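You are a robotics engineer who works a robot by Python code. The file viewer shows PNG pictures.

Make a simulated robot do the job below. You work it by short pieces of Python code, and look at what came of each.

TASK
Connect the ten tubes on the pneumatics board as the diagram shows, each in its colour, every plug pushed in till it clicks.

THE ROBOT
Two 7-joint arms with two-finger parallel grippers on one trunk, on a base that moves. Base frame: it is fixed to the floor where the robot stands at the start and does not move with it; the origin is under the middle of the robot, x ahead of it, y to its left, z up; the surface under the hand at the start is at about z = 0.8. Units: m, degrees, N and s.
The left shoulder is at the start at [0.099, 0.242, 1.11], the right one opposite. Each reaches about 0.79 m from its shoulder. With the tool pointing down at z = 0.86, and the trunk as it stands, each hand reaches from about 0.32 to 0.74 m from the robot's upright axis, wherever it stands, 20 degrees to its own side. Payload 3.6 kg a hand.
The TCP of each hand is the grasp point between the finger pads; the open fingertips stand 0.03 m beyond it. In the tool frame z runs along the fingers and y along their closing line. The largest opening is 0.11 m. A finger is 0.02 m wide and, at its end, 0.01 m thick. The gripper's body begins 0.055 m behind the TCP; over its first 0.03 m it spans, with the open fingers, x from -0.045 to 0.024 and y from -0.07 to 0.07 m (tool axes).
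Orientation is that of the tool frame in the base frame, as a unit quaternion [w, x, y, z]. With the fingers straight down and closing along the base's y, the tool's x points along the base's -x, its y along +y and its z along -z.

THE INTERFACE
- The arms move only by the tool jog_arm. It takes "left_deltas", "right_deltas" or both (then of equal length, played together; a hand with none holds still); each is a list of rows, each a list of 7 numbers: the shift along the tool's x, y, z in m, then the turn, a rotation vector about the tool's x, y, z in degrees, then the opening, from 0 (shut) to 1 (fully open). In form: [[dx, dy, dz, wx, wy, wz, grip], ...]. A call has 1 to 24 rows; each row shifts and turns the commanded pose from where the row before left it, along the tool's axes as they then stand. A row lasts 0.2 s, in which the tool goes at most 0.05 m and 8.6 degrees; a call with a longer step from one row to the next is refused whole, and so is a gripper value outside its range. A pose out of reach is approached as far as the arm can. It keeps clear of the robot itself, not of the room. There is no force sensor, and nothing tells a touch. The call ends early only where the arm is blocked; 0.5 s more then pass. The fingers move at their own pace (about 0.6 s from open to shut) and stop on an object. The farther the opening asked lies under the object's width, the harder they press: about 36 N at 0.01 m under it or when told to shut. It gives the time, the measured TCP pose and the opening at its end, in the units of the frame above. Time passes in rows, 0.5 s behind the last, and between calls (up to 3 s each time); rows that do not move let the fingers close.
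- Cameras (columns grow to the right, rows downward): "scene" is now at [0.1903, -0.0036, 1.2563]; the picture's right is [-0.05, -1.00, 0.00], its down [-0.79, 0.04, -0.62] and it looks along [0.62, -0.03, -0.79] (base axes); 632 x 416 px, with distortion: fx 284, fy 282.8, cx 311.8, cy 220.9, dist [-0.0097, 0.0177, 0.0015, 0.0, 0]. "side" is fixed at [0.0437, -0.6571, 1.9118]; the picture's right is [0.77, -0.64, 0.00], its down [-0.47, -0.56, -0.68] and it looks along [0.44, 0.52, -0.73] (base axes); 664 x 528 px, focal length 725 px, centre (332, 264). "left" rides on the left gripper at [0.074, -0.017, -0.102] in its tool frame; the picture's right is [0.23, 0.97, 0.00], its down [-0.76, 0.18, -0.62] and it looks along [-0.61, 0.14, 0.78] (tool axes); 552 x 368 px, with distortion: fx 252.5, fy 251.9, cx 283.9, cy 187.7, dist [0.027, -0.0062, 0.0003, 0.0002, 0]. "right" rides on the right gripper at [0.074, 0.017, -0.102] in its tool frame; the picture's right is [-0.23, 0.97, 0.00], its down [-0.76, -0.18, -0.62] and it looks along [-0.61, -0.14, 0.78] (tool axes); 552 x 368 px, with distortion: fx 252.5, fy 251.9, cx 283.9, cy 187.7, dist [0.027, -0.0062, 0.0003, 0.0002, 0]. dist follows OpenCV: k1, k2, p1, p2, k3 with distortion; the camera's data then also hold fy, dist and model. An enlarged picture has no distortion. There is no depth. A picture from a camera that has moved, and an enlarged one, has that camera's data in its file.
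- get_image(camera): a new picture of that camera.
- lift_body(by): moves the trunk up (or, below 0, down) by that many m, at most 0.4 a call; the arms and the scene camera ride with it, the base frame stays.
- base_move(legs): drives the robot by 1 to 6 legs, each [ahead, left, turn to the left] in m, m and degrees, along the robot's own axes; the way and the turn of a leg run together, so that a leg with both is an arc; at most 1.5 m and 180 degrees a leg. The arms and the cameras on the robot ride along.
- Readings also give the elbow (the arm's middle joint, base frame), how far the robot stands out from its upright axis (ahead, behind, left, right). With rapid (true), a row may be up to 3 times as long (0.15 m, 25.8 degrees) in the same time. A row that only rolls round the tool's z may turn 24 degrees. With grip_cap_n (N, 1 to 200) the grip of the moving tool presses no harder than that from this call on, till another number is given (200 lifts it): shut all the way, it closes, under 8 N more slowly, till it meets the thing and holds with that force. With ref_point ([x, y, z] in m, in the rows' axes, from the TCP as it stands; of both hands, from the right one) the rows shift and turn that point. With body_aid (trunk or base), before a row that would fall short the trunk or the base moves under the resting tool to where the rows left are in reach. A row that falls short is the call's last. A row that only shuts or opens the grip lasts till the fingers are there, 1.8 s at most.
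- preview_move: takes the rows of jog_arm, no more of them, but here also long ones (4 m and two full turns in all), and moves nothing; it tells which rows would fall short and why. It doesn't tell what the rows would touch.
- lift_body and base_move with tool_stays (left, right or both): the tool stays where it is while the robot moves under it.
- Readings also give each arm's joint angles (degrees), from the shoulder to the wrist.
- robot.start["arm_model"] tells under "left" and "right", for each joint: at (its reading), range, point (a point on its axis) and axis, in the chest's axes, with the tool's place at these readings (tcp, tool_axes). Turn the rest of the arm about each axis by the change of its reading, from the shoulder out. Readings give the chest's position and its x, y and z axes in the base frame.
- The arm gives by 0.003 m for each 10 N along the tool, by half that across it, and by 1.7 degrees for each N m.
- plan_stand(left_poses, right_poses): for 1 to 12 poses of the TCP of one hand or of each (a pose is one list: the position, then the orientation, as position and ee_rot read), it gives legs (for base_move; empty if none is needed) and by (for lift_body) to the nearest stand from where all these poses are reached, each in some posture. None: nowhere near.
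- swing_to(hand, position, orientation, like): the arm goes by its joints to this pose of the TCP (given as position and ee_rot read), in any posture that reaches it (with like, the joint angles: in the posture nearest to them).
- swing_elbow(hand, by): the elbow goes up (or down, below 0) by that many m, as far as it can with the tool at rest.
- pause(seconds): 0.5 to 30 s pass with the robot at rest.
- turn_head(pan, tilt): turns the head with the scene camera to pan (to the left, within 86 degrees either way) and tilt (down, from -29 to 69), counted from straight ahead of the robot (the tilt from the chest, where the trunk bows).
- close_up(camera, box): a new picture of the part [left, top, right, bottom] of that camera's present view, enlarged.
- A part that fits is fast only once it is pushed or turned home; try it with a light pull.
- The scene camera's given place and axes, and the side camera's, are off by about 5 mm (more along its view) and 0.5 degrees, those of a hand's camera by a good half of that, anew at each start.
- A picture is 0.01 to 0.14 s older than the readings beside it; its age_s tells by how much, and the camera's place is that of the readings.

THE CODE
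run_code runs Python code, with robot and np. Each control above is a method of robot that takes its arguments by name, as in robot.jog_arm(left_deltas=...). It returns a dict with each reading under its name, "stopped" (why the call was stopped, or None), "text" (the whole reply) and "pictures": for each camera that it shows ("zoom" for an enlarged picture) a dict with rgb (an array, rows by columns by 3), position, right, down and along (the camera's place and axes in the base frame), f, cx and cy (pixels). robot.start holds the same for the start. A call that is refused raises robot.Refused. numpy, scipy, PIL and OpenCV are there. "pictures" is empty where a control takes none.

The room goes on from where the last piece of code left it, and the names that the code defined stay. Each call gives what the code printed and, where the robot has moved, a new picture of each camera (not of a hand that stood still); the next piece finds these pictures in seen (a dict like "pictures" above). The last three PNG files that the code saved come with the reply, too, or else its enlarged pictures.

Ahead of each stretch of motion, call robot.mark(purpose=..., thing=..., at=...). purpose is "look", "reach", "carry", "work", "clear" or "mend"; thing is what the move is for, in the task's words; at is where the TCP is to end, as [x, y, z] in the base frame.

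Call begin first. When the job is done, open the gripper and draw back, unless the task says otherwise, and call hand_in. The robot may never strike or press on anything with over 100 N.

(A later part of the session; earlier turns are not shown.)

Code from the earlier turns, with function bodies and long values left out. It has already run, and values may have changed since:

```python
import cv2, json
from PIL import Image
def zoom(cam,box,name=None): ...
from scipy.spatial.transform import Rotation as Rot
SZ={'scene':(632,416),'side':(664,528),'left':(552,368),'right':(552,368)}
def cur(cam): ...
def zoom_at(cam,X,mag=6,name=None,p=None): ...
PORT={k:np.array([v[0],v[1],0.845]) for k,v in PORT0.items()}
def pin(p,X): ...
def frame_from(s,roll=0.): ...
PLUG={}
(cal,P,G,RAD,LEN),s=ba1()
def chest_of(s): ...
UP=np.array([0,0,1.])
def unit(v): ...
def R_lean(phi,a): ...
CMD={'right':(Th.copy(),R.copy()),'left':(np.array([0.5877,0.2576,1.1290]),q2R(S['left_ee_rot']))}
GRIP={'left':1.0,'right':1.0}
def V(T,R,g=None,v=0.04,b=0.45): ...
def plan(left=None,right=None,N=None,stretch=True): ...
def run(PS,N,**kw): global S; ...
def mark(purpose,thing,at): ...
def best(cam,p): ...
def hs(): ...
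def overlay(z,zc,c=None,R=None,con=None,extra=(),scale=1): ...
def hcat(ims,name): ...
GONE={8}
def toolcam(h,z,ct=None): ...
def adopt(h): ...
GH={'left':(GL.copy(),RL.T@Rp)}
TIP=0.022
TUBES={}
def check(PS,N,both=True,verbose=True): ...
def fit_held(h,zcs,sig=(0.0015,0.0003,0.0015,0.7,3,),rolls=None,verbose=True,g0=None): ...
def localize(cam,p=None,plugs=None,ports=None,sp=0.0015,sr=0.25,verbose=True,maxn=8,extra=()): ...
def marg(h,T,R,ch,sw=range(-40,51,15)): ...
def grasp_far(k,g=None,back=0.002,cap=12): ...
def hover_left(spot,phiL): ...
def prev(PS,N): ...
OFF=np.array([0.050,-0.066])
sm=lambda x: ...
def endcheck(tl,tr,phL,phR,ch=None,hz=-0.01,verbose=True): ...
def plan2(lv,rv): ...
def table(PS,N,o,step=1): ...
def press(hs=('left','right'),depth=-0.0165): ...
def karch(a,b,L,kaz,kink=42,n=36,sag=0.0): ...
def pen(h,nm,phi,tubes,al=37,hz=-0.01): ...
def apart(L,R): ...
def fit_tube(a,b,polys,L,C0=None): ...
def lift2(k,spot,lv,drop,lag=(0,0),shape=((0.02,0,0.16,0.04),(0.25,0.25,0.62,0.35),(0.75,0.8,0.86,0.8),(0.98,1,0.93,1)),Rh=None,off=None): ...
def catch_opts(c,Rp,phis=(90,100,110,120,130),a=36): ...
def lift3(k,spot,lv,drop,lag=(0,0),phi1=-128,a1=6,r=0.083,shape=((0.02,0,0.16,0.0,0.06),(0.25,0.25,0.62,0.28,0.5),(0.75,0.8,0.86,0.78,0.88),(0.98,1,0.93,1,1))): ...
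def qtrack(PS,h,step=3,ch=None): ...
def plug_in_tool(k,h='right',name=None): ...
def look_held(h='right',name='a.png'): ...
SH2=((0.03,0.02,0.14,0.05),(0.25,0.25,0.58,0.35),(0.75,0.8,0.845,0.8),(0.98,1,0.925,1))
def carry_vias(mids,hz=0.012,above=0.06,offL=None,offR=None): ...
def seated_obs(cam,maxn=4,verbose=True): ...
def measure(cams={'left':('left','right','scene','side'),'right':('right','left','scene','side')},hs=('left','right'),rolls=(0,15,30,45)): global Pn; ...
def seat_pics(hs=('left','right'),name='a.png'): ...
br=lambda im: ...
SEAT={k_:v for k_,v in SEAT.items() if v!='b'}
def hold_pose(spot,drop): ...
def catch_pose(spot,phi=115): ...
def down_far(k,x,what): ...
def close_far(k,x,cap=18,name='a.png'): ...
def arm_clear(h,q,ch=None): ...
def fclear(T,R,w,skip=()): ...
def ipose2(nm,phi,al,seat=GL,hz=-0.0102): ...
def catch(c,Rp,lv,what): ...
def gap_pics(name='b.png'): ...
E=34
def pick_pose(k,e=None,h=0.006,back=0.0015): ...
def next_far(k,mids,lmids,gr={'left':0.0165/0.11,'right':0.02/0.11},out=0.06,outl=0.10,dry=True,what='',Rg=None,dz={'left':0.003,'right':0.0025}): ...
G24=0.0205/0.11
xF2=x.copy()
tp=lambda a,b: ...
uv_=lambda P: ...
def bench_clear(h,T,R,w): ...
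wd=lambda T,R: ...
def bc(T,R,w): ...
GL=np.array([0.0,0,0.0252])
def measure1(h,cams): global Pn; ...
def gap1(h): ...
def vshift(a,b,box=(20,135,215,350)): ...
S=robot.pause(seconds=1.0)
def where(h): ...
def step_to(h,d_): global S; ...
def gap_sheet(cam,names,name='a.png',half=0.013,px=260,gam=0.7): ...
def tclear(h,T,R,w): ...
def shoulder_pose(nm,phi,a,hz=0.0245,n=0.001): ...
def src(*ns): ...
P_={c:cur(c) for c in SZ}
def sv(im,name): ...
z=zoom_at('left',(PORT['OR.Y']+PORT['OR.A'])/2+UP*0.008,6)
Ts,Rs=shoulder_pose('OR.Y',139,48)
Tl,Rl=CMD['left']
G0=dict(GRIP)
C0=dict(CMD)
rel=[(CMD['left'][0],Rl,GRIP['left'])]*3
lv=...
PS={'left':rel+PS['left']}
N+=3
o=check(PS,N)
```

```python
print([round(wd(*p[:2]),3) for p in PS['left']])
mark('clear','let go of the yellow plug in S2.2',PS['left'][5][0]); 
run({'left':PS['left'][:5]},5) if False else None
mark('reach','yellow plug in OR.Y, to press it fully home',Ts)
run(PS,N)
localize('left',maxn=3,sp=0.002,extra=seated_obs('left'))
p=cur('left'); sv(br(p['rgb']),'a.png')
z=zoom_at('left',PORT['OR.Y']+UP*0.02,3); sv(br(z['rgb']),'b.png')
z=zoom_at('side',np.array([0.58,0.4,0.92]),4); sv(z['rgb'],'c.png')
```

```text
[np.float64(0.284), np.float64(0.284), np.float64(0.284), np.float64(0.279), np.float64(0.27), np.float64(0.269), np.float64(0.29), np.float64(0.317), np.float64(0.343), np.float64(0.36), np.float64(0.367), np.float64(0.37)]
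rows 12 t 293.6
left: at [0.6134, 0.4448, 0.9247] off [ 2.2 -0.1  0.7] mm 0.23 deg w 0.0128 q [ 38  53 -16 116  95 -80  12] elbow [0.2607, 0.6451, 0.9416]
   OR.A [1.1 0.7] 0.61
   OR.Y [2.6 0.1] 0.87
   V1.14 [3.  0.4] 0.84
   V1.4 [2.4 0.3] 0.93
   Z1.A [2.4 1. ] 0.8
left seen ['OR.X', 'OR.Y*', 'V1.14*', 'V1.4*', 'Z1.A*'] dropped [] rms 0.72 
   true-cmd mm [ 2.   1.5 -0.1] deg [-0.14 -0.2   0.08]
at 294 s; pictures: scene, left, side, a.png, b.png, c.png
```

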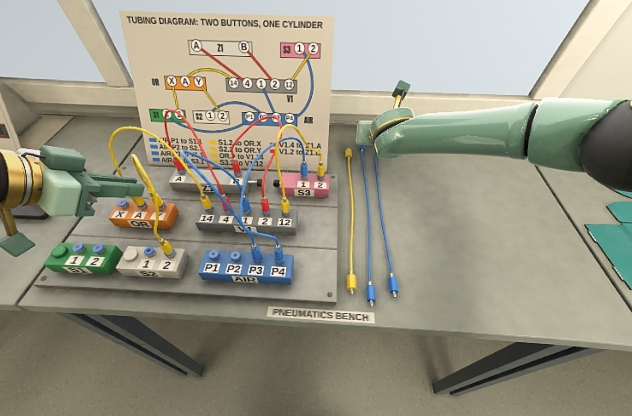

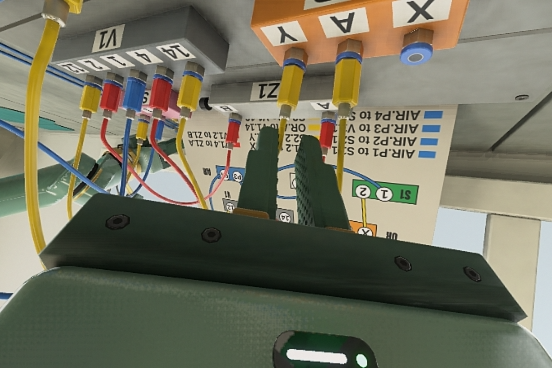

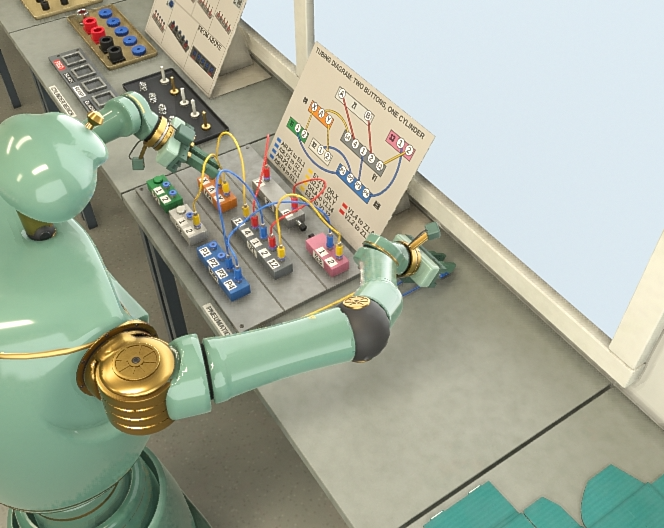

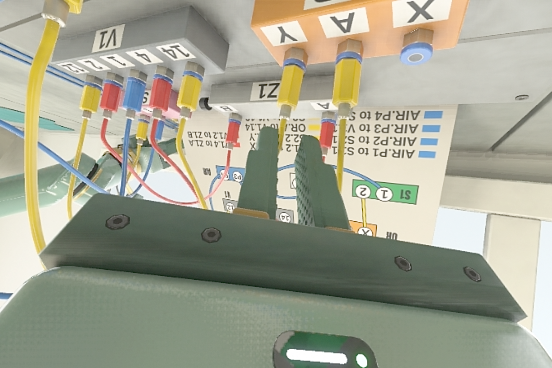

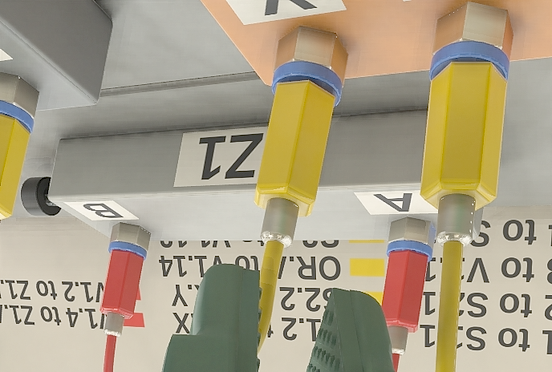

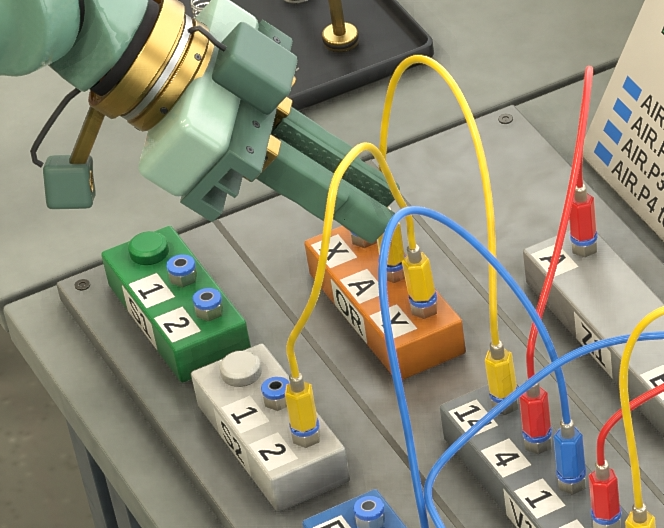

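```python
adopt('left'); T,R=CMD['left']
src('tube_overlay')
z=zoom_at('left',PORT['OR.Y']+UP*0.04,3); zc=best('left',z); im=br(z['rgb']).copy()
for k_ in('Y3','Y2'):
    C=TUBES[k_]; d=(C-zc['position'])@zc['along']; uv=pin(zc,C[d>0.02])
    for u in uv: cv2.circle(im,(int(u[0]),int(u[1])),2,(255,0,0),-1)
sv(im,'a.png')
C=TUBES['Y3']; e=C[::-1] if np.linalg.norm(C[-1]-PORT['OR.Y'])<0.03 else C
print(np.round((e[:12]-PORT['OR.Y'])*1000)); print(np.round((e[:12]-Ts)@Rs*1000))
print(np.round((PORT['OR.Y']+UP*0.03-T)@R*1000,1))
```

```text
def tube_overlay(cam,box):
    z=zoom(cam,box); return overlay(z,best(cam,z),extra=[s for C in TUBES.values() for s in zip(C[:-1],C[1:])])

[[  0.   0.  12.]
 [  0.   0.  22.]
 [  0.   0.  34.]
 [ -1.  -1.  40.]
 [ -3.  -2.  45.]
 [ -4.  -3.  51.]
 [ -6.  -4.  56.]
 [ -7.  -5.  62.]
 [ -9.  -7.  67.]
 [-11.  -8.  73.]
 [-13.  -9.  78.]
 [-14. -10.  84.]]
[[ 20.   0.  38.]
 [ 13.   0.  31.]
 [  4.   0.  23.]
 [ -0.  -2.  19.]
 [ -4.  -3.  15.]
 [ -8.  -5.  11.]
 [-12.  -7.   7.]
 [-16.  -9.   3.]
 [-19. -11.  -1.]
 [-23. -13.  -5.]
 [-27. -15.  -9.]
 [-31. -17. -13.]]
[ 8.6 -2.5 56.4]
at 294 s; pictures: a.png
```

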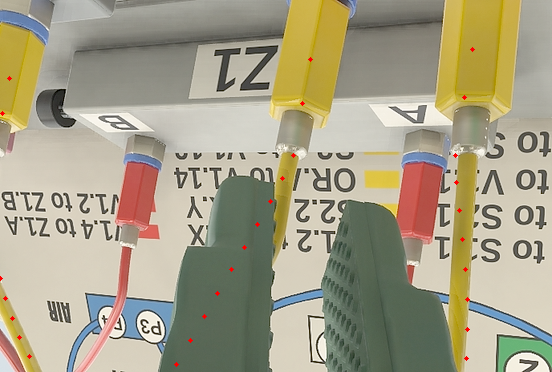

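```python
g=0.016/0.11
l_=np.array([np.cos(np.radians(139)),np.sin(np.radians(139)),0])
lv=[V(Ts+l_*0.012+UP*0.005,Rs,g=g,v=0.01,b=0.4),V(Ts+UP*0.0015,Rs,v=0.007)]
PS,N=plan(lv)
for i in range(N):
    T,R,g_=PS['left'][i][:3]; print(i,np.round(T,3),round(g_*110),fclear(T,R,g_*0.11,skip=('OR.Y',)),fclear(T,R,g_*0.11),tclear('left',T,R,g_*0.11))
mark('reach','yellow plug in OR.Y, to press it fully home',Ts)
run(PS,N)
localize('left',maxn=3,sp=0.002,extra=seated_obs('left'))
z=zoom_at('left',PORT['OR.Y']+UP*0.02,4); sv(br(z['rgb']),'b.png')
z=zoom_at('side',PORT['OR.Y']+UP*0.02,6); sv(z['rgb'],'c.png')
```

```text
0 [0.615 0.444 0.92 ] 14 [np.float64(18.5), np.float64(10.8), np.float64(8.9)] [np.float64(18.5), np.float64(10.8), np.float64(7.3)] {'Y2': 6, 'Y3': 4}
1 [0.617 0.441 0.912] 15 [np.float64(11.7), np.float64(8.4), np.float64(5.4)] [np.float64(11.7), np.float64(8.4), np.float64(4.8)] {'Y2': 6, 'Y3': 3}
2 [0.621 0.436 0.906] 16 [np.float64(10.1), np.float64(8.4), np.float64(4.3)] [np.float64(6.3), np.float64(4.5), np.float64(4.3)] {'Y2': 6, 'Y3': 2}
3 [0.626 0.432 0.904] 16 [np.float64(12.3), np.float64(6.8), np.float64(3.8)] [np.float64(2.7), np.float64(4.0), np.float64(3.8)] {'Y2': 7, 'Y3': 0}
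4 [0.628 0.43  0.903] 16 [np.float64(13.5), np.float64(7.2), np.float64(3.5)] [np.float64(1.7), np.float64(4.0), np.float64(3.5)] {'Y2': 7, 'Y3': 1}
rows 5 t 294.9
left: at [0.6264, 0.4286, 0.9058] off [-1.6 -1.7  2.3] mm 0.39 deg w 0.0171 q [ 39  49 -19 113  91 -80  12] elbow [0.2735, 0.6298, 0.9268]
   OR.A [-2.1 -0.7] 0.57
   OR.Y [-1.2 -0.8] 0.89
   V1.14 [-1.1  0.3] 0.75
   V1.4 [-1.7  0.4] 0.87
   V1.2 [-0.9  0.3] 0.92
left seen ['OR.X', 'OR.Y*', 'V1.14*', 'V1.4*', 'V1.2*'] dropped [] rms 0.85 
   true-cmd mm [-1.1 -0.6 -0.1] deg [-0.11  0.03  0.06]
at 295 s; pictures: scene, left, side, b.png, c.png
```

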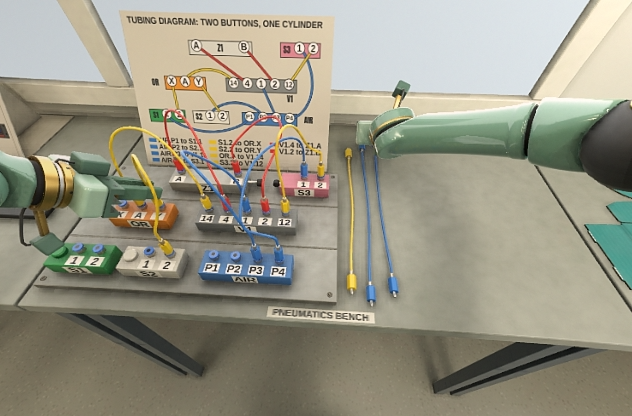

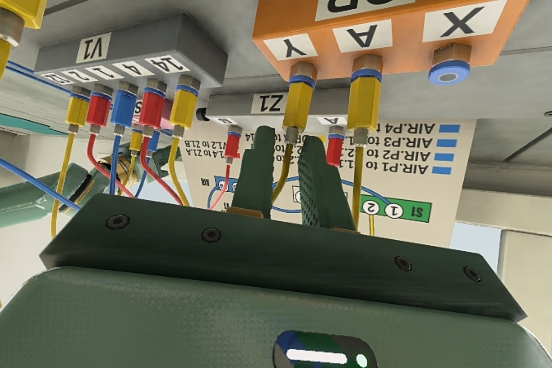

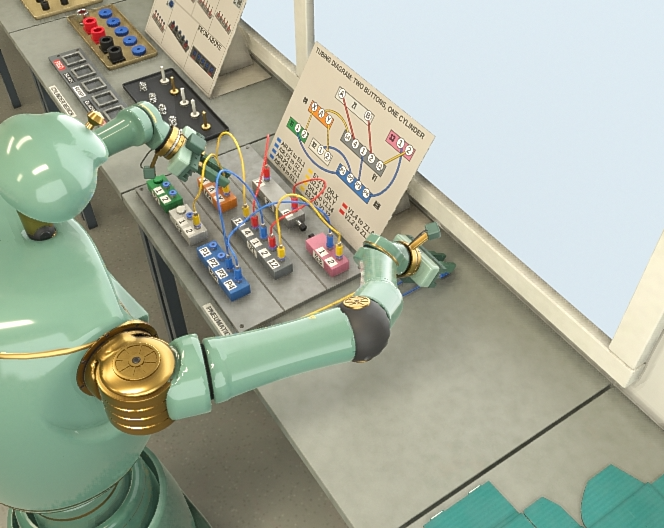

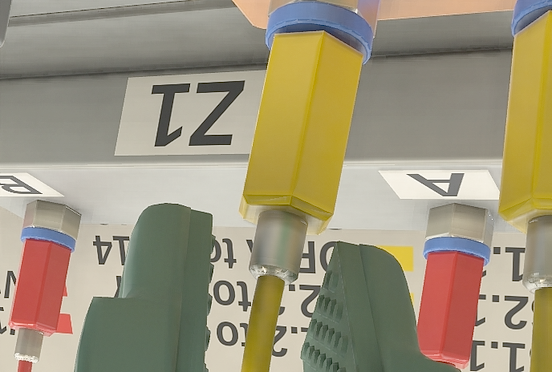

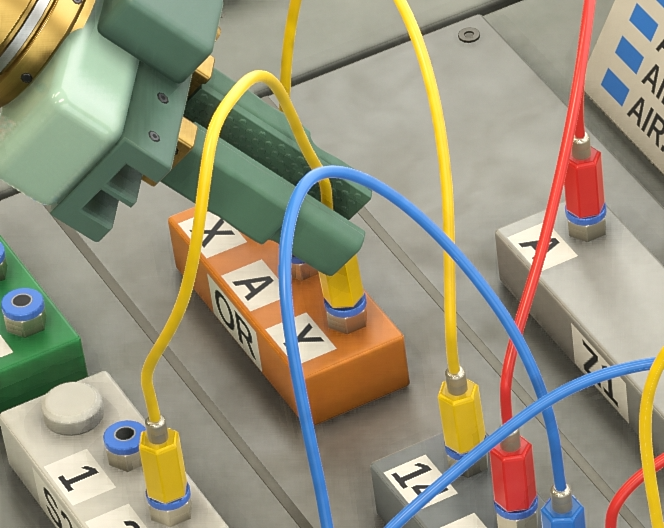

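```python
adopt('left')
gap_sheet('left',['OR.Y','OR.A'],name='a.png',px=300); g_before=np.array(Image.open('a.png'))[:,:600]
mark('work','press the yellow plug home in OR.Y',Ts-UP*0.0065)
T1=Ts+UP*0.0008
run({'left':[(T1,Rs,0.011/0.11),(T1,Rs,0.0),(T1,Rs,0.0),(T1,Rs,0.0)]+[(T1-UP*d,Rs,0.0) for d in(0.002,0.005,0.0075)]},7)
L=localize('left',maxn=3,sp=0.004,extra=seated_obs('left')); print('corner rel port',np.round((L['T']+L['R']@[0.01,0,0.03]-PORT['OR.Y'])*1000,1))
gap_sheet('left',['OR.Y','OR.A'],name='a.png',px=300); sv(np.hstack([g_before,np.array(Image.open('a.png'))[:,:600]]),'a.png')
z=zoom_at('left',PORT['OR.Y']+UP*0.016,5); sv(br(z['rgb']),'b.png')
z=zoom_at('side',PORT['OR.Y']+UP*0.02,6); sv(z['rgb'],'c.png')
```

```text
rows 7 t 296.4
left: at [0.628, 0.4299, 0.9035] off [-0.  -0.4  8.2] mm 0.84 deg w 0.0048 q [ 38  48 -18 113  90 -79  10] elbow [0.2712, 0.6322, 0.9246]
   OR.A [-1.   5.9] 0.55
   OR.Y [-0.2  6.5] 0.8
   V1.14 [0.2 6.7] 0.8
   V1.4 [-0.6  6.9] 0.77
   Z1.A [-0.3  8.2] 0.84
left seen ['OR.X', 'OR.Y*', 'V1.14*', 'V1.4*', 'Z1.A*'] dropped [] rms 0.74 
   true-cmd mm [-0.6  0.1  6.9] deg [-0.12 -0.53 -0.09]
corner rel port [ 0.4 -0.7 24.8]
at 296 s; pictures: scene, left, side, a.png, b.png, c.png
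```

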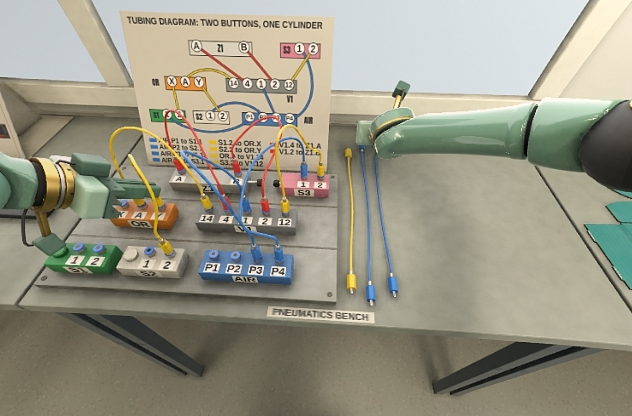

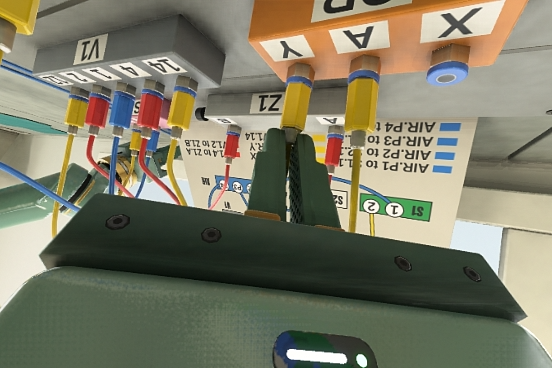

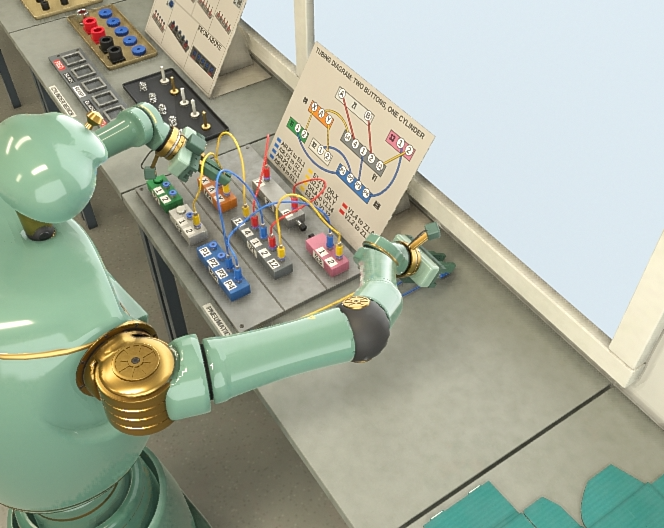

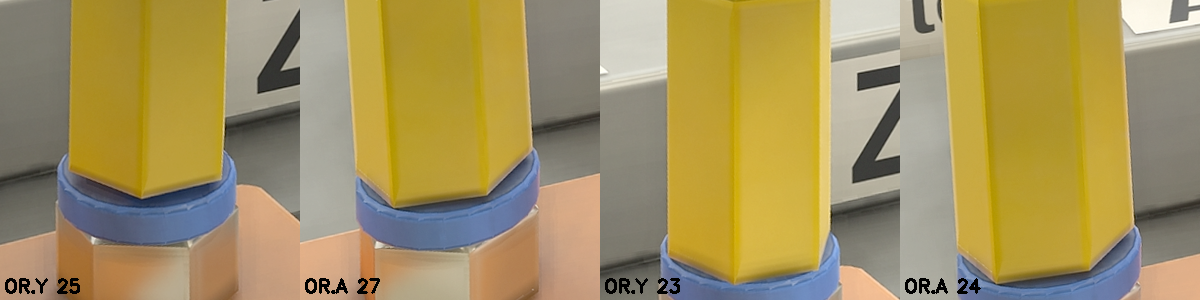

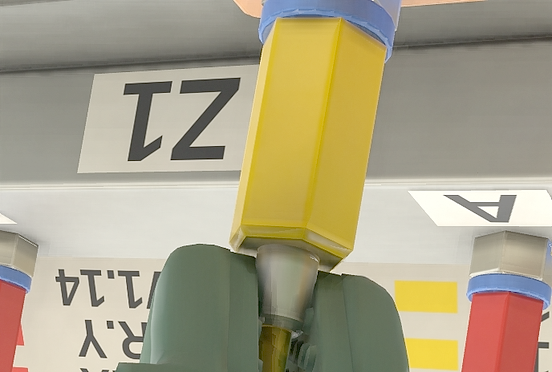

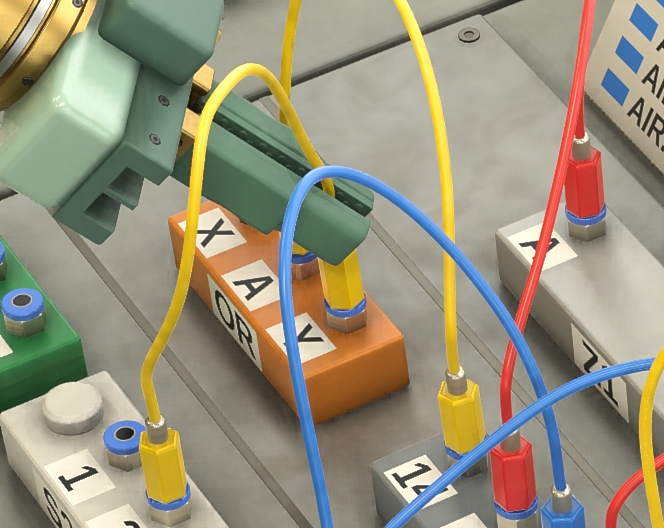

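```python
ims=[]
for nm in('OR.Y','OR.A'):
    z=zoom_at('left',PORT[nm]-UP*0.005,6); ims.append(br(z['rgb'])[::-1,::-1])
sv(np.hstack(ims),'a.png')
```

```text
at 296 s; pictures: a.png
```

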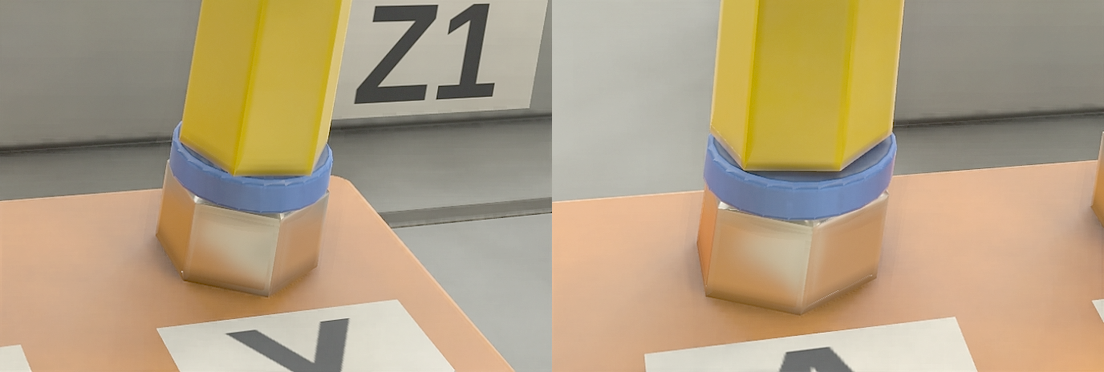

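```python
k=(2,'F'); print(E, xF2, PLUG[k], GONE)
localize('right',maxn=5)
x=plug_in_tool(k,name='a.png')
print(SEAT.keys() if isinstance(SEAT,dict) else SEAT)
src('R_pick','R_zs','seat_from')
print({k_:(np.round(v['c'],4),np.round(v['s'],3)) for k_,v in PLUG.items() if k_[0] in(0,1,2)})
```

```text
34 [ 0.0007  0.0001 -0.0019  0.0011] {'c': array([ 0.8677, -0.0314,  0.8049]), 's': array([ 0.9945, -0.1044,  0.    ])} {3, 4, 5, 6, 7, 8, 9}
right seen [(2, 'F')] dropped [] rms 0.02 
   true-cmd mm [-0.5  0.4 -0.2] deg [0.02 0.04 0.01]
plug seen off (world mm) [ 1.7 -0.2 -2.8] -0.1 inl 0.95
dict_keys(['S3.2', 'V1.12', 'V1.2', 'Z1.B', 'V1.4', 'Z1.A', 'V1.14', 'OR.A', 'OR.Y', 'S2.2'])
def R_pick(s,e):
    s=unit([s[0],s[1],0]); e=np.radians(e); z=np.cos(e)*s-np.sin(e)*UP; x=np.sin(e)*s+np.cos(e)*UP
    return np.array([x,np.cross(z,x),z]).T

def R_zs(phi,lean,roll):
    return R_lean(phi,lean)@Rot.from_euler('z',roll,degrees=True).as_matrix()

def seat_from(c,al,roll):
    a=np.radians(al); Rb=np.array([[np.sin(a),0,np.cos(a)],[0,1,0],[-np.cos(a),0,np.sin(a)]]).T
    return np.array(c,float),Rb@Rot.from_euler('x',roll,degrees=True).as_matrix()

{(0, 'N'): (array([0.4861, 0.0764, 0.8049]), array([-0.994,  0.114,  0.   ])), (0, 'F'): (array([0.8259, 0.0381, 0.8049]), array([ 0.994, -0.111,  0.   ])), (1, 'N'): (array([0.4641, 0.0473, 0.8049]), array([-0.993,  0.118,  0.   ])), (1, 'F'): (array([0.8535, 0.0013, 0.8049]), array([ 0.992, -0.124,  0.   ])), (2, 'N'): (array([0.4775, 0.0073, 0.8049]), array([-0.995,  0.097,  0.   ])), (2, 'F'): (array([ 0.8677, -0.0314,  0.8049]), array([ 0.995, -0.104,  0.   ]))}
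at 296 s; pictures: a.png
```

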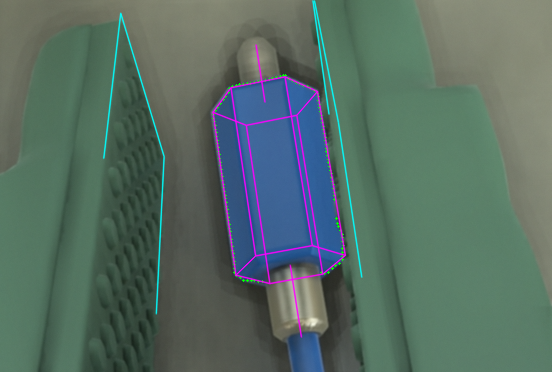

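```python
x=(x+xF2)/2; print(x)
spot=(0.52,-0.04); hv=hover_left(spot,115)
gO=0.016/0.11
W1=np.array([0.545,0.47,1.085]); RW=R_lean(128,42)
G0=dict(GRIP); C0=dict(CMD)
GRIP['left']=gO; CMD['left']=(T1,Rs)
rel=[(T1-UP*0.003,Rs,0.0),(T1,Rs,gO),(T1,Rs,gO)]
lv=[V(Ts-Rs[:,2]*0.07,Rs,v=0.02,b=0.4),V(W1,RW,v=0.04)]
PSl,Nl=plan(lv); 
CMD['left']=(W1,RW)
lv2=[V((0.515,0.33,1.125),R_lean(120,40)),V((0.485,0.13,1.10),hv['R']),hv]
PS2,N2=plan(lv2)
GRIP.update(G0); CMD.update(C0)
PS={'left':rel+PSl['left']+PS2['left']}; N=len(PS['left'])
o=check(PS,N)
for i in range(N):
    T,R,g_=PS['left'][i][:3]; print(i,np.round(T,3),round(g_*110),np.round(o[i,[0,2,3,4]]).astype(int),round(wd(T,R),3),tclear('left',T,R,g_*0.11))
prev(PS,N); q=qtrack(PS,'left')
```

```text
[ 0.0012 -0.0001 -0.0024  0.0001]
hands apart min 108 | ferrules apart max 625 end 361 | left: over things 24 diagram 167 tubes 1 | right: over things 10 diagram 49 tubes 80
0 [0.628 0.43  0.9  ] 0 [369  24 167   1] 0.385 {'Y2': 14, 'Y3': -1}
1 [0.628 0.43  0.903] 16 [368  27 168   2] 0.384 {'Y2': 7, 'Y3': 1}
2 [0.628 0.43  0.903] 16 [368  27 168   2] 0.384 {'Y2': 7, 'Y3': 1}
3 [0.622 0.435 0.909] 16 [372  34 176   1] 0.38 {'Y2': 7, 'Y3': 0}
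4 [0.611 0.445 0.922] 16 [382  47 193   7] 0.371 {'Y2': 7, 'Y3': 7}
5 [0.6   0.455 0.937] 16 [393  61 211  14] 0.362 {'Y2': 13, 'Y3': 20}
6 [0.588 0.462 0.959] 16 [402  83 233  30] 0.355 {}
7 [0.575 0.466 0.991] 16 [410 115 260  46] 0.352 {}
8 [0.563 0.468 1.028] 16 [418 152 289  61] 0.354 {}
9 [0.551 0.469 1.066] 16 [430 189 318  83] 0.361 {}
10 [0.545 0.47  1.085] 16 [437 208 333  97] 0.366 {}
11 [0.541 0.452 1.09 ] 16 [423 213 337  90] 0.359 {}
12 [0.533 0.415 1.101] 16 [396 223 346  82] 0.346 {}
13 [0.525 0.377 1.111] 16 [370 233 354  84] 0.337 {}
14 [0.518 0.339 1.117] 16 [344 239 360  78] 0.33 {}
15 [0.511 0.301 1.118] 16 [317 240 363  71] 0.325 {}
16 [0.505 0.262 1.116] 16 [288 238 364  77] 0.322 {}
17 [0.499 0.224 1.112] 16 [260 234 364  93] 0.323 {}
18 [0.494 0.185 1.104] 16 [234 226 361 114] 0.327 {}
19 [0.49  0.149 1.089] 18 [207 211 353 123] 0.333 {}
20 [0.489 0.117 1.067] 21 [180 188 339 124] 0.34 {}
21 [0.489 0.09  1.039] 24 [155 198 324 124] 0.348 {}
22 [0.49  0.068 1.007] 29 [134 166 306 112] 0.357 {}
23 [0.492 0.046 0.974] 33 [120 134 290 110] 0.369 {}
24 [0.494 0.024 0.941] 38 [113 101 276 114] 0.385 {}
25 [0.495 0.013 0.925] 40 [108  85 271 110] 0.395 {}
rows 26 every row is in reach
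  2          err   0.0 margin   31 q [ 40  50 -20 112  91 -78  10] elbow [0.27 0.63 0.93]
  5          err   0.0 margin   27 q [ 38  59 -17 117  98 -76  11] elbow [0.25 0.67 0.97]
  8          err   0.0 margin   25 q [ 52  70 -18 119 121 -87  14] elbow [0.25 0.69 1.03]
  11         err   0.0 margin   25 q [  73   70  -28  118  135 -100   22] elbow [0.27 0.69 1.07]
  14         err   0.0 margin   19 q [  94   56  -45  125  133 -100   39] elbow [0.34 0.65 1.1 ]
  17         err   0.0 margin   17 q [105  39 -59 126 124 -95  53] elbow [0.41 0.59 1.13]
  20         err   0.0 margin   18 q [106  21 -70 122 108 -89  62] elbow [0.46 0.5  1.13]
  23         err   0.0 margin   23 q [ 96   9 -81 116  88 -83  63] elbow [0.48 0.43 1.07]
  25         err   0.0 margin   27 q [ 90   4 -85 109  79 -80  62] elbow [0.47 0.4  1.04]
at 296 s; pictures: scene, side
```

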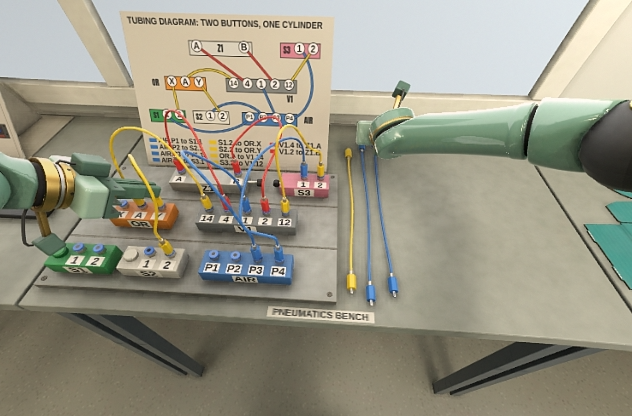

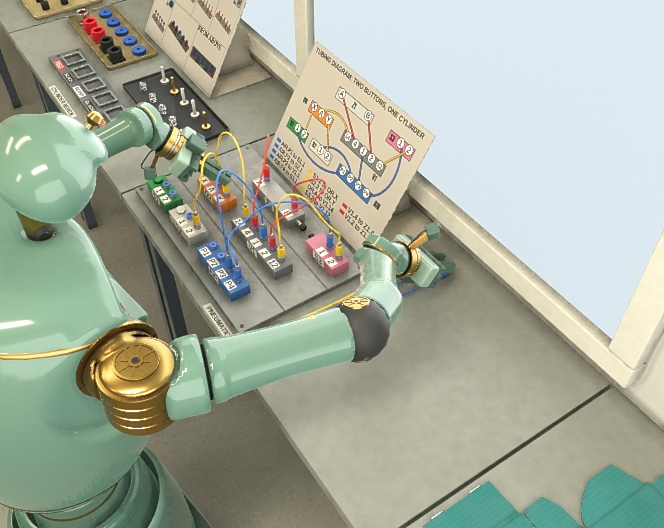

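```python
what='blue tube for P2 to S2.1'
T,R=CMD['right']; CMD['right']=(T-x[:3],R); PLUG[k]['s']=Rot.from_euler('z',x[3]).as_matrix()@PLUG[k]['s']
Tp,Rp_=pick_pose(k,h=0.0075,back=0.002); Tp=Tp+np.array([-0.104,-0.9945,0])*0.0006
PSr,Nr=plan(None,[V(Tp+UP*0.012,Rp_,v=0.012,b=0.3),V(Tp,Rp_,v=0.007)])
Lr=rel+PSl['left']; N=len(Lr)
hold=(CMD['right'][0],CMD['right'][1],GRIP['right'])
Rr=[hold]*(N-Nr)+PSr['right']
PS={'left':Lr,'right':Rr}; print(N,Nr)
n1=N-Nr
mark('clear','let go of the yellow plug in OR.Y',Lr[n1-1][0]); run({'left':Lr[:n1]},n1)
gap_sheet('left',['OR.Y','OR.A'],name='b.png',px=300)
z=zoom_at('side',np.array([0.6,0.42,0.92]),4); sv(z['rgb'],'c.png')
```

```text
11 4
rows 7 t 298.4
left: at [0.5874, 0.4604, 0.9617] off [-0.2 -1.5  2.4] mm 0.17 deg w 0.0161 q [ 38  60 -12 120 104 -82  14] elbow [0.2456, 0.6691, 0.9734]
at 298 s; pictures: scene, left, side, b.png, c.png
```

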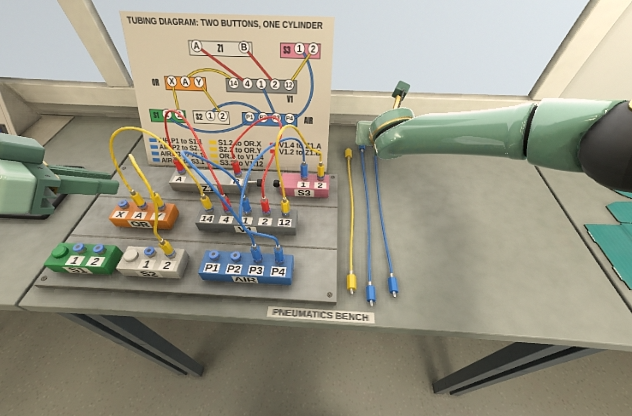

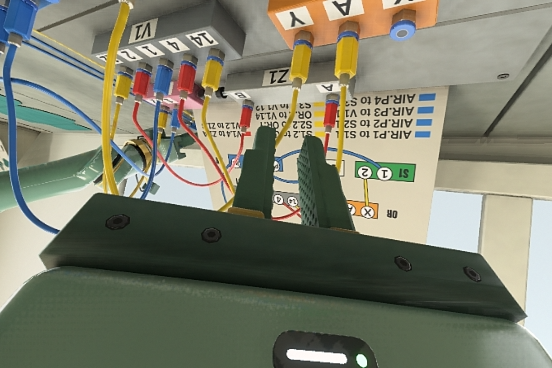

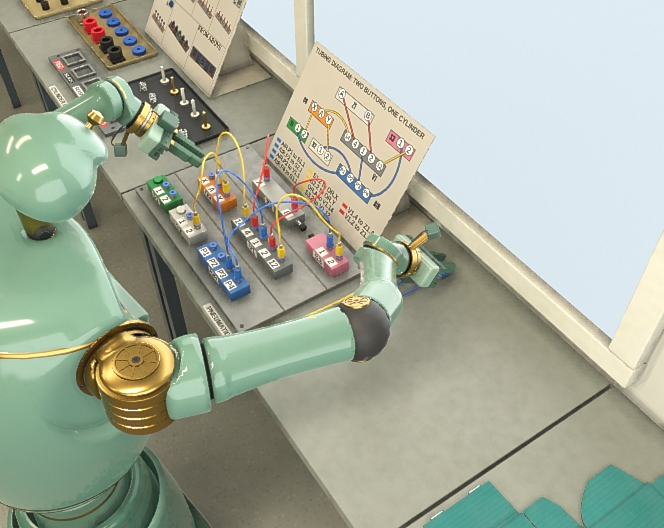

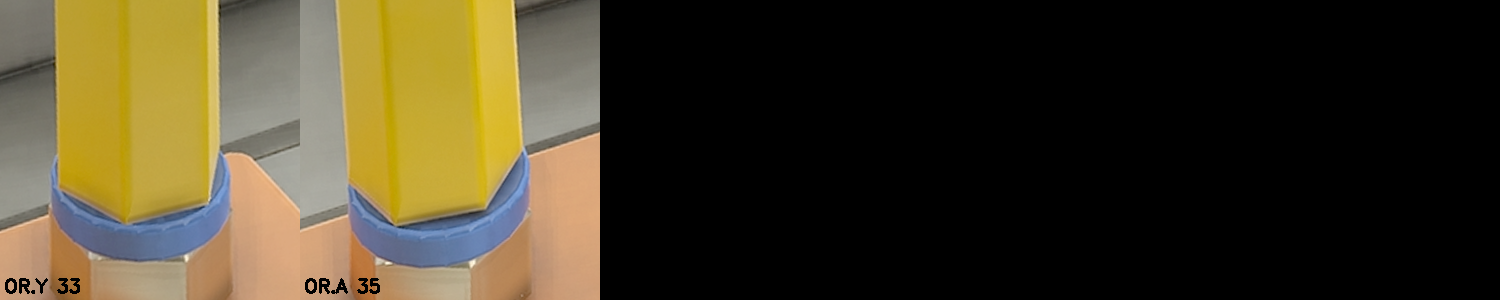

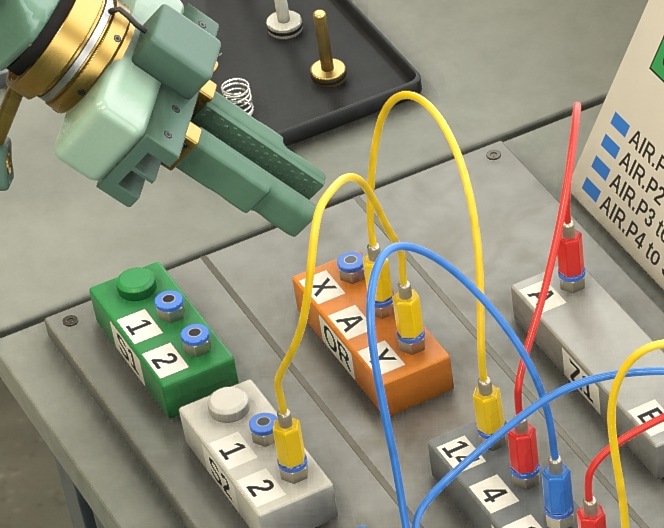

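```python
mark('reach',what,Tp); run({'left':Lr[n1:],'right':Rr[n1:]},Nr)
x=plug_in_tool(k,name='c.png')
```

```text
rows 4 t 299.9
left: at [0.5437, 0.4685, 1.0864] off [-1.3 -1.5  1.4] mm 0.48 deg w 0.0161 q [  67   69  -21  116  135 -103   21] elbow [0.2675, 0.6902, 1.0543]
right: at [0.8464, -0.0287, 0.8246] off [-0.1  1.   2.1] mm 0.53 deg w 0.0207 q [  96   24 -114   67   40  -52  -70] elbow [0.4903, -0.1746, 1.0595]
plug seen off (world mm) [ 0.4 -0.4 -4.7] 0.2 inl 0.89
at 300 s; pictures: scene, right, left, side, c.png
```

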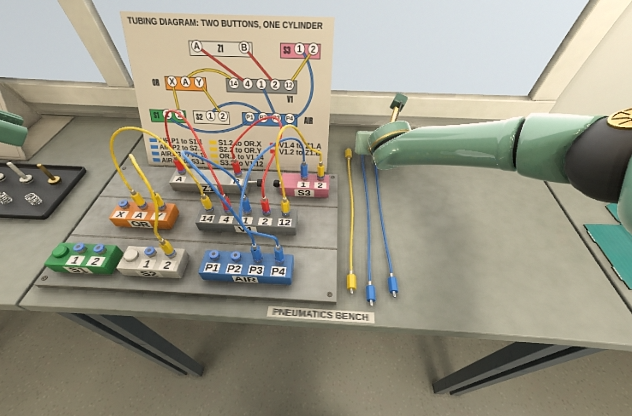

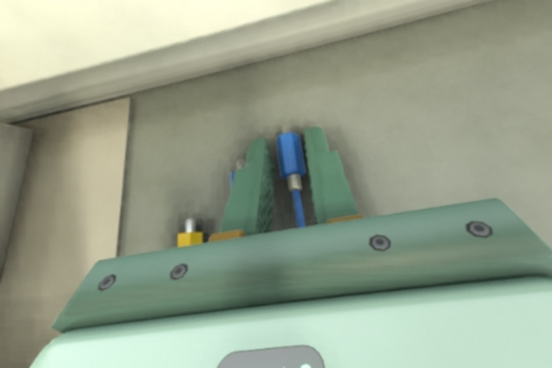

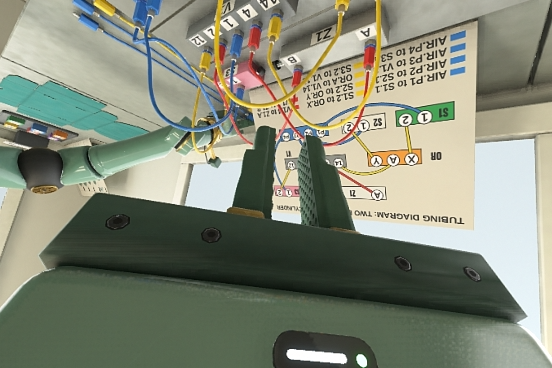

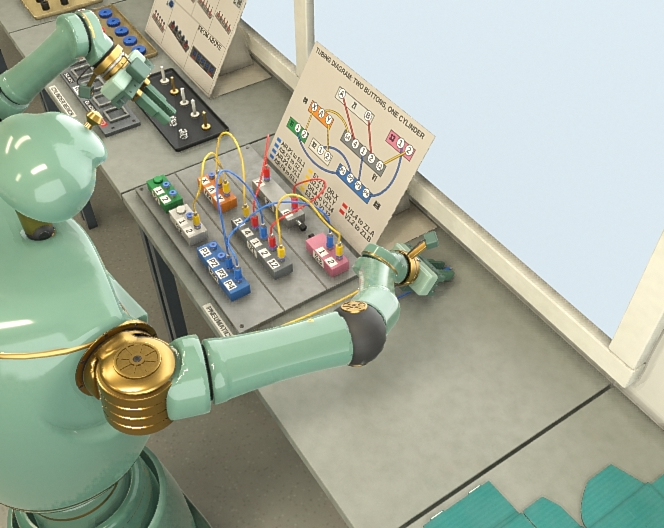

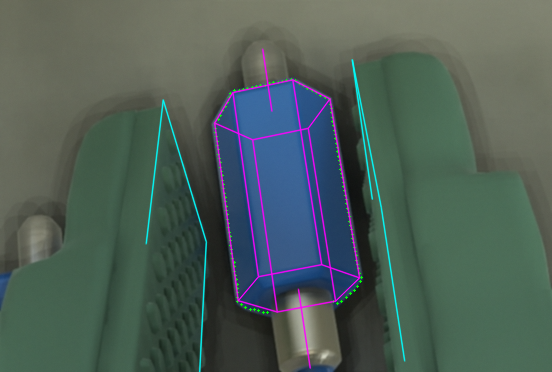

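```python
T,R=CMD['right']; Rp=frame_from(PLUG[k]['s']); c_=R.T@(PLUG[k]['c']+x[:3]-unit(R@[-0.51,0,0.85])*0.0028-T); print(c_*1000)
z=zoom_at('right',c_,5,p=toolcam('right',cur('right')))
g=fit_held('right',[dict(best('right',z),own=True)],sig=(0.002,0.002,0.002,1,1),rolls=[0],g0=(c_,R.T@Rp))
d=g[0]-np.array([-0.01,0,0.03]); print('h',(R@d)[2]*1000,'back',(R@d)@PLUG[k]['s']*1000)
hcat([br(overlay(z,toolcam('right',z),*g)),br(z['rgb'])],'a.png')
z=zoom_at('side',PLUG[k]['c'],6); sv(br(z['rgb']),'b.png')
z=zoom_at('right',R.T@(PLUG[(1,'F')]['c']-T),5,p=toolcam('right',cur('right'))); sv(br(z['rgb']),'c.png')
```

```text
[-4.8547 -0.2127 28.1014]
right seat [-3.61  0.28 25.58] alpha 33.7 yaw -0.4 roll -1 shift s,y,n [-1.4   0.28 -2.44] scores [120] [154] view offs [-0.  0.]
h 7.766678695401547 back -0.09564036867441948
at 300 s; pictures: a.png, b.png, c.png
```

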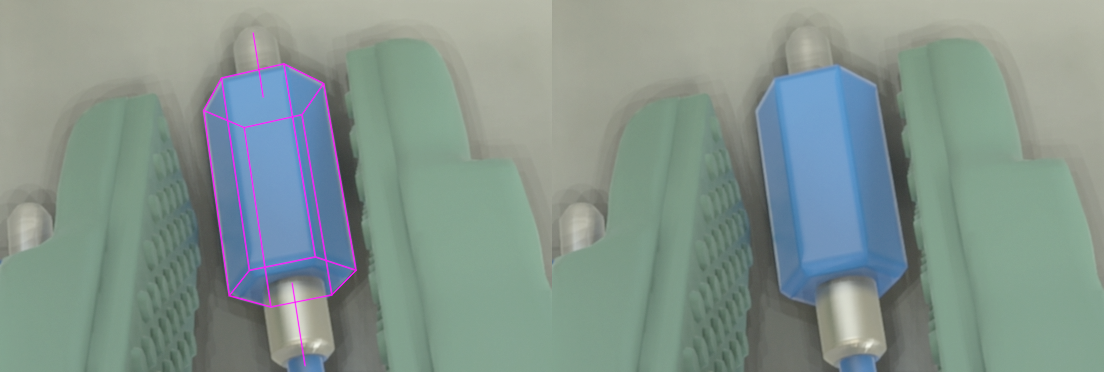

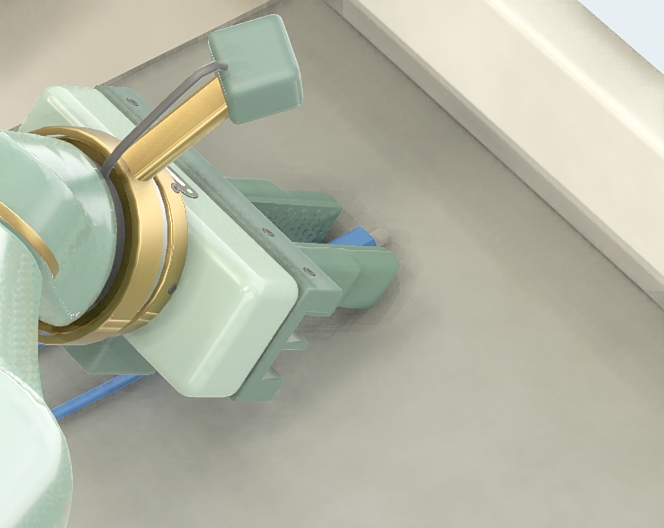

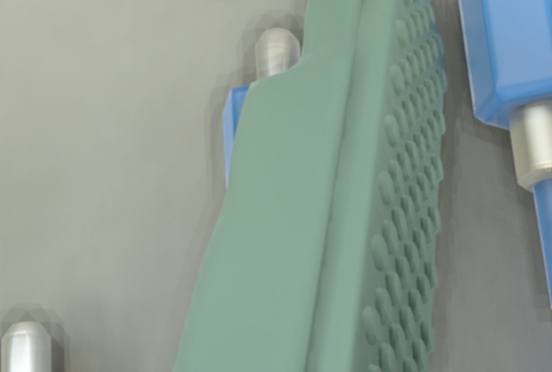

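```python
x2=x.copy(); x2[:3]-=unit(R@[-0.51,0,0.85])*0.002
mark('carry',what,np.r_[np.array(spot)+OFF,1.115])
close_far(k,x2)
```

```text
grip None 300.9
right: at [0.8464, -0.0282, 0.8247] off [-0.1  1.5  2.2] mm 0.28 deg w 0.0137 q [  96   24 -114   67   40  -52  -70] elbow [0.4851, -0.1757, 1.0622]
rows 3 t 302.1
right: at [0.8432, -0.0292, 0.8526] off [-0.3  0.2  0.1] mm 0.12 deg w 0.0137 q [ 101   26 -115   72   45  -54  -71] elbow [0.4888, -0.1854, 1.0809]
right seat [-4.27  0.05 27.68] alpha 33.8 yaw -0.7 roll -2 shift s,y,n [0.4  0.05 0.18] scores [56, 56, 56, 41] [118] view offs [0. 0.]
at 302 s; pictures: scene, right, side, a.png
```

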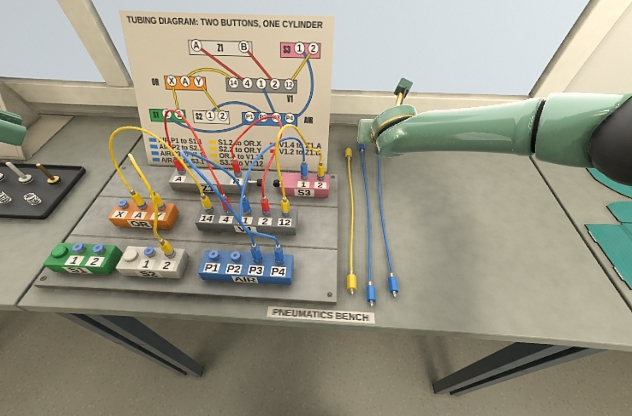

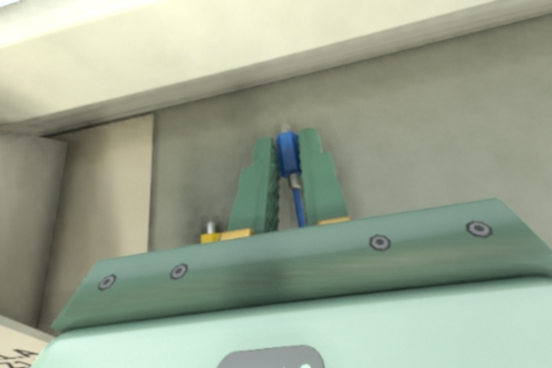

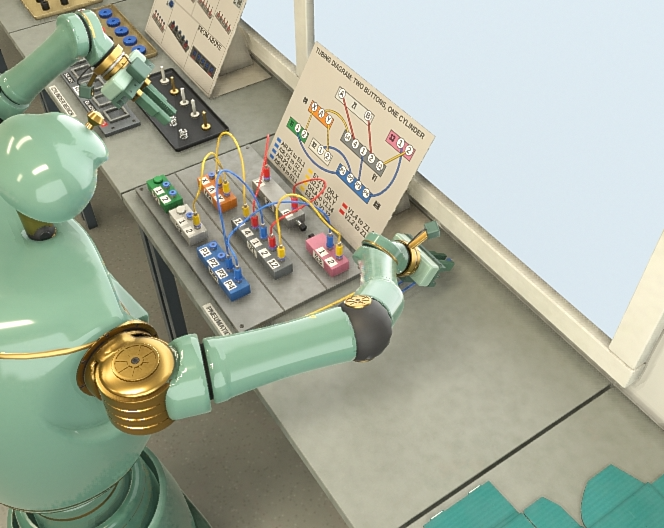

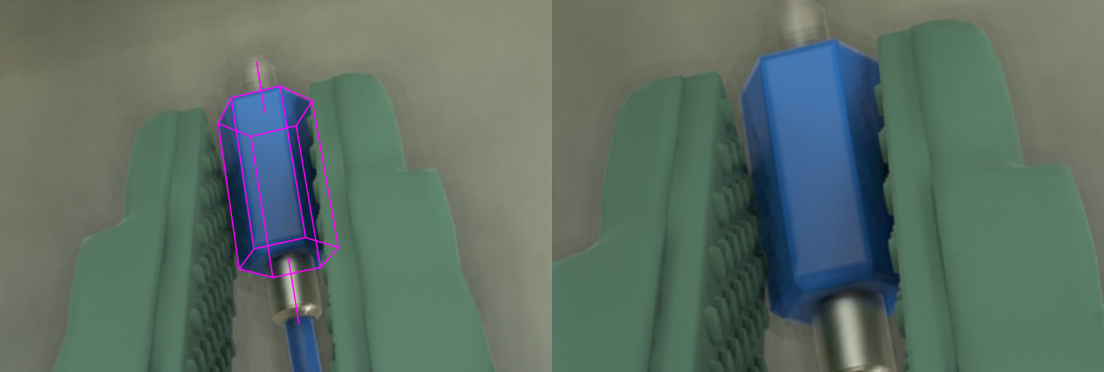

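```python
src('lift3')
lv=[V((0.515,0.33,1.125),R_lean(120,40)),V((0.485,0.14,1.09),hv['R']),hv]
PS,N=lift2(k,spot,lv,0.295,lag=(0.004,-0.004),shape=SH2)
o=check(PS,N); table(PS,N,o,1); prev(PS,N); qtrack(PS,'right'); qtrack(PS,'left')
```

```text
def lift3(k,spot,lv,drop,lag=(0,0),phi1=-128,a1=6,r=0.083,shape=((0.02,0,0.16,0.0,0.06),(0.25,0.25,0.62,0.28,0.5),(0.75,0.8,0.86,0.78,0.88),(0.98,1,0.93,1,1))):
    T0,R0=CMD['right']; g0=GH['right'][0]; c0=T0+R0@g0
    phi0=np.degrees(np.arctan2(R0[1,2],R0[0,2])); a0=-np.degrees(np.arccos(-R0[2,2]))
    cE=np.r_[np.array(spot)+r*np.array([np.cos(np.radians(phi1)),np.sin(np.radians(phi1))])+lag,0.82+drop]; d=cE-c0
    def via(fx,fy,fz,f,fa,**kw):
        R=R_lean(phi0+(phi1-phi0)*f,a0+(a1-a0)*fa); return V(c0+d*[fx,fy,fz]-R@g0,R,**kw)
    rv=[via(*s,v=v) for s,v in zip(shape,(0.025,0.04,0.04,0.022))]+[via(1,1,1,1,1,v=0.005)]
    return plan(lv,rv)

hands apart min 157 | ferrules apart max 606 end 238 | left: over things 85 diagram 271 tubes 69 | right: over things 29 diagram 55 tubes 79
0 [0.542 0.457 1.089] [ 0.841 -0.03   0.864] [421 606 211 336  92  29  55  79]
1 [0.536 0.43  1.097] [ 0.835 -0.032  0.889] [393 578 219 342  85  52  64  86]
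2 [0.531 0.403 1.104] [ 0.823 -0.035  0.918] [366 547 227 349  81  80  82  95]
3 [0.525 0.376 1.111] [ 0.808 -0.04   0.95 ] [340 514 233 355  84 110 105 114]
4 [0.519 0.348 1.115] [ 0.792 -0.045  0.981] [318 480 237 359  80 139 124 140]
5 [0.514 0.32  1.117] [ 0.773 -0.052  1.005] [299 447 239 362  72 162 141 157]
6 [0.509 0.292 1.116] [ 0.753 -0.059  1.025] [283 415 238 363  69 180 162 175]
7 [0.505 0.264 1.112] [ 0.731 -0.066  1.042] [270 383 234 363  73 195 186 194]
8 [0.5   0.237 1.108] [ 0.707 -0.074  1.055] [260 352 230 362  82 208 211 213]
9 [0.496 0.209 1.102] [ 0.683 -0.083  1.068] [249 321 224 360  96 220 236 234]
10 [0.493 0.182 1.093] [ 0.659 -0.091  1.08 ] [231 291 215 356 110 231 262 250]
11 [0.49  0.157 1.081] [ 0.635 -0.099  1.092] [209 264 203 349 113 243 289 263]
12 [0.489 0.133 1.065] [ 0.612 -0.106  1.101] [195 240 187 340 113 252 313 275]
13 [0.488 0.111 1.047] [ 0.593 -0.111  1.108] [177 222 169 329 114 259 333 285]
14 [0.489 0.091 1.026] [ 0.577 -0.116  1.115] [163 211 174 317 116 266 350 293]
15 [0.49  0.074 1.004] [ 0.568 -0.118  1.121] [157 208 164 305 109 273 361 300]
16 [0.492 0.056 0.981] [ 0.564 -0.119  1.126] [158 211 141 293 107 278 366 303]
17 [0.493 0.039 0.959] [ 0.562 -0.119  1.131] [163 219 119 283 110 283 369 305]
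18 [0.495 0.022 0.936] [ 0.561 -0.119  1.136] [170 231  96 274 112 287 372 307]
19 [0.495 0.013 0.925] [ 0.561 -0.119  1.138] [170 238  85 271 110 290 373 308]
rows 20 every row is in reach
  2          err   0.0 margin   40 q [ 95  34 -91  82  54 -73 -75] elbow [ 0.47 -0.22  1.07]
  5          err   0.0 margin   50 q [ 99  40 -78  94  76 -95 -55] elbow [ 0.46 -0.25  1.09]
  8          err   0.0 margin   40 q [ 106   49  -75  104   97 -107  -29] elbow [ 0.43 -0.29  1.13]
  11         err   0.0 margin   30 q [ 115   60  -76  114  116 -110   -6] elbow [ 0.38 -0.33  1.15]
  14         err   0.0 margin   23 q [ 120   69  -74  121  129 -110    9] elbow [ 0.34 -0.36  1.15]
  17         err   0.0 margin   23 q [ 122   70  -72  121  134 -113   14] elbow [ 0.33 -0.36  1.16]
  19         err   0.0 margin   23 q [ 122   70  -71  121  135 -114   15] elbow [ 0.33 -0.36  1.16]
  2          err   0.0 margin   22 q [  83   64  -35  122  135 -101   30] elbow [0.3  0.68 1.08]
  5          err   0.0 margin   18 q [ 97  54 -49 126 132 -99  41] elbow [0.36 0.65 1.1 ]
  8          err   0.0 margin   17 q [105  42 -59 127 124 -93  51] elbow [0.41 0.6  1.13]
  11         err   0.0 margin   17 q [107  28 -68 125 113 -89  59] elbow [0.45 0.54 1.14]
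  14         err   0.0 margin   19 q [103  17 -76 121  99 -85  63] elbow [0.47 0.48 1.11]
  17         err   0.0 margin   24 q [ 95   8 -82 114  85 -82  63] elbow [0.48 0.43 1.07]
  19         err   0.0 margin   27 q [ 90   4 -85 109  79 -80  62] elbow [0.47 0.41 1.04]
at 302 s; pictures: scene, side
```

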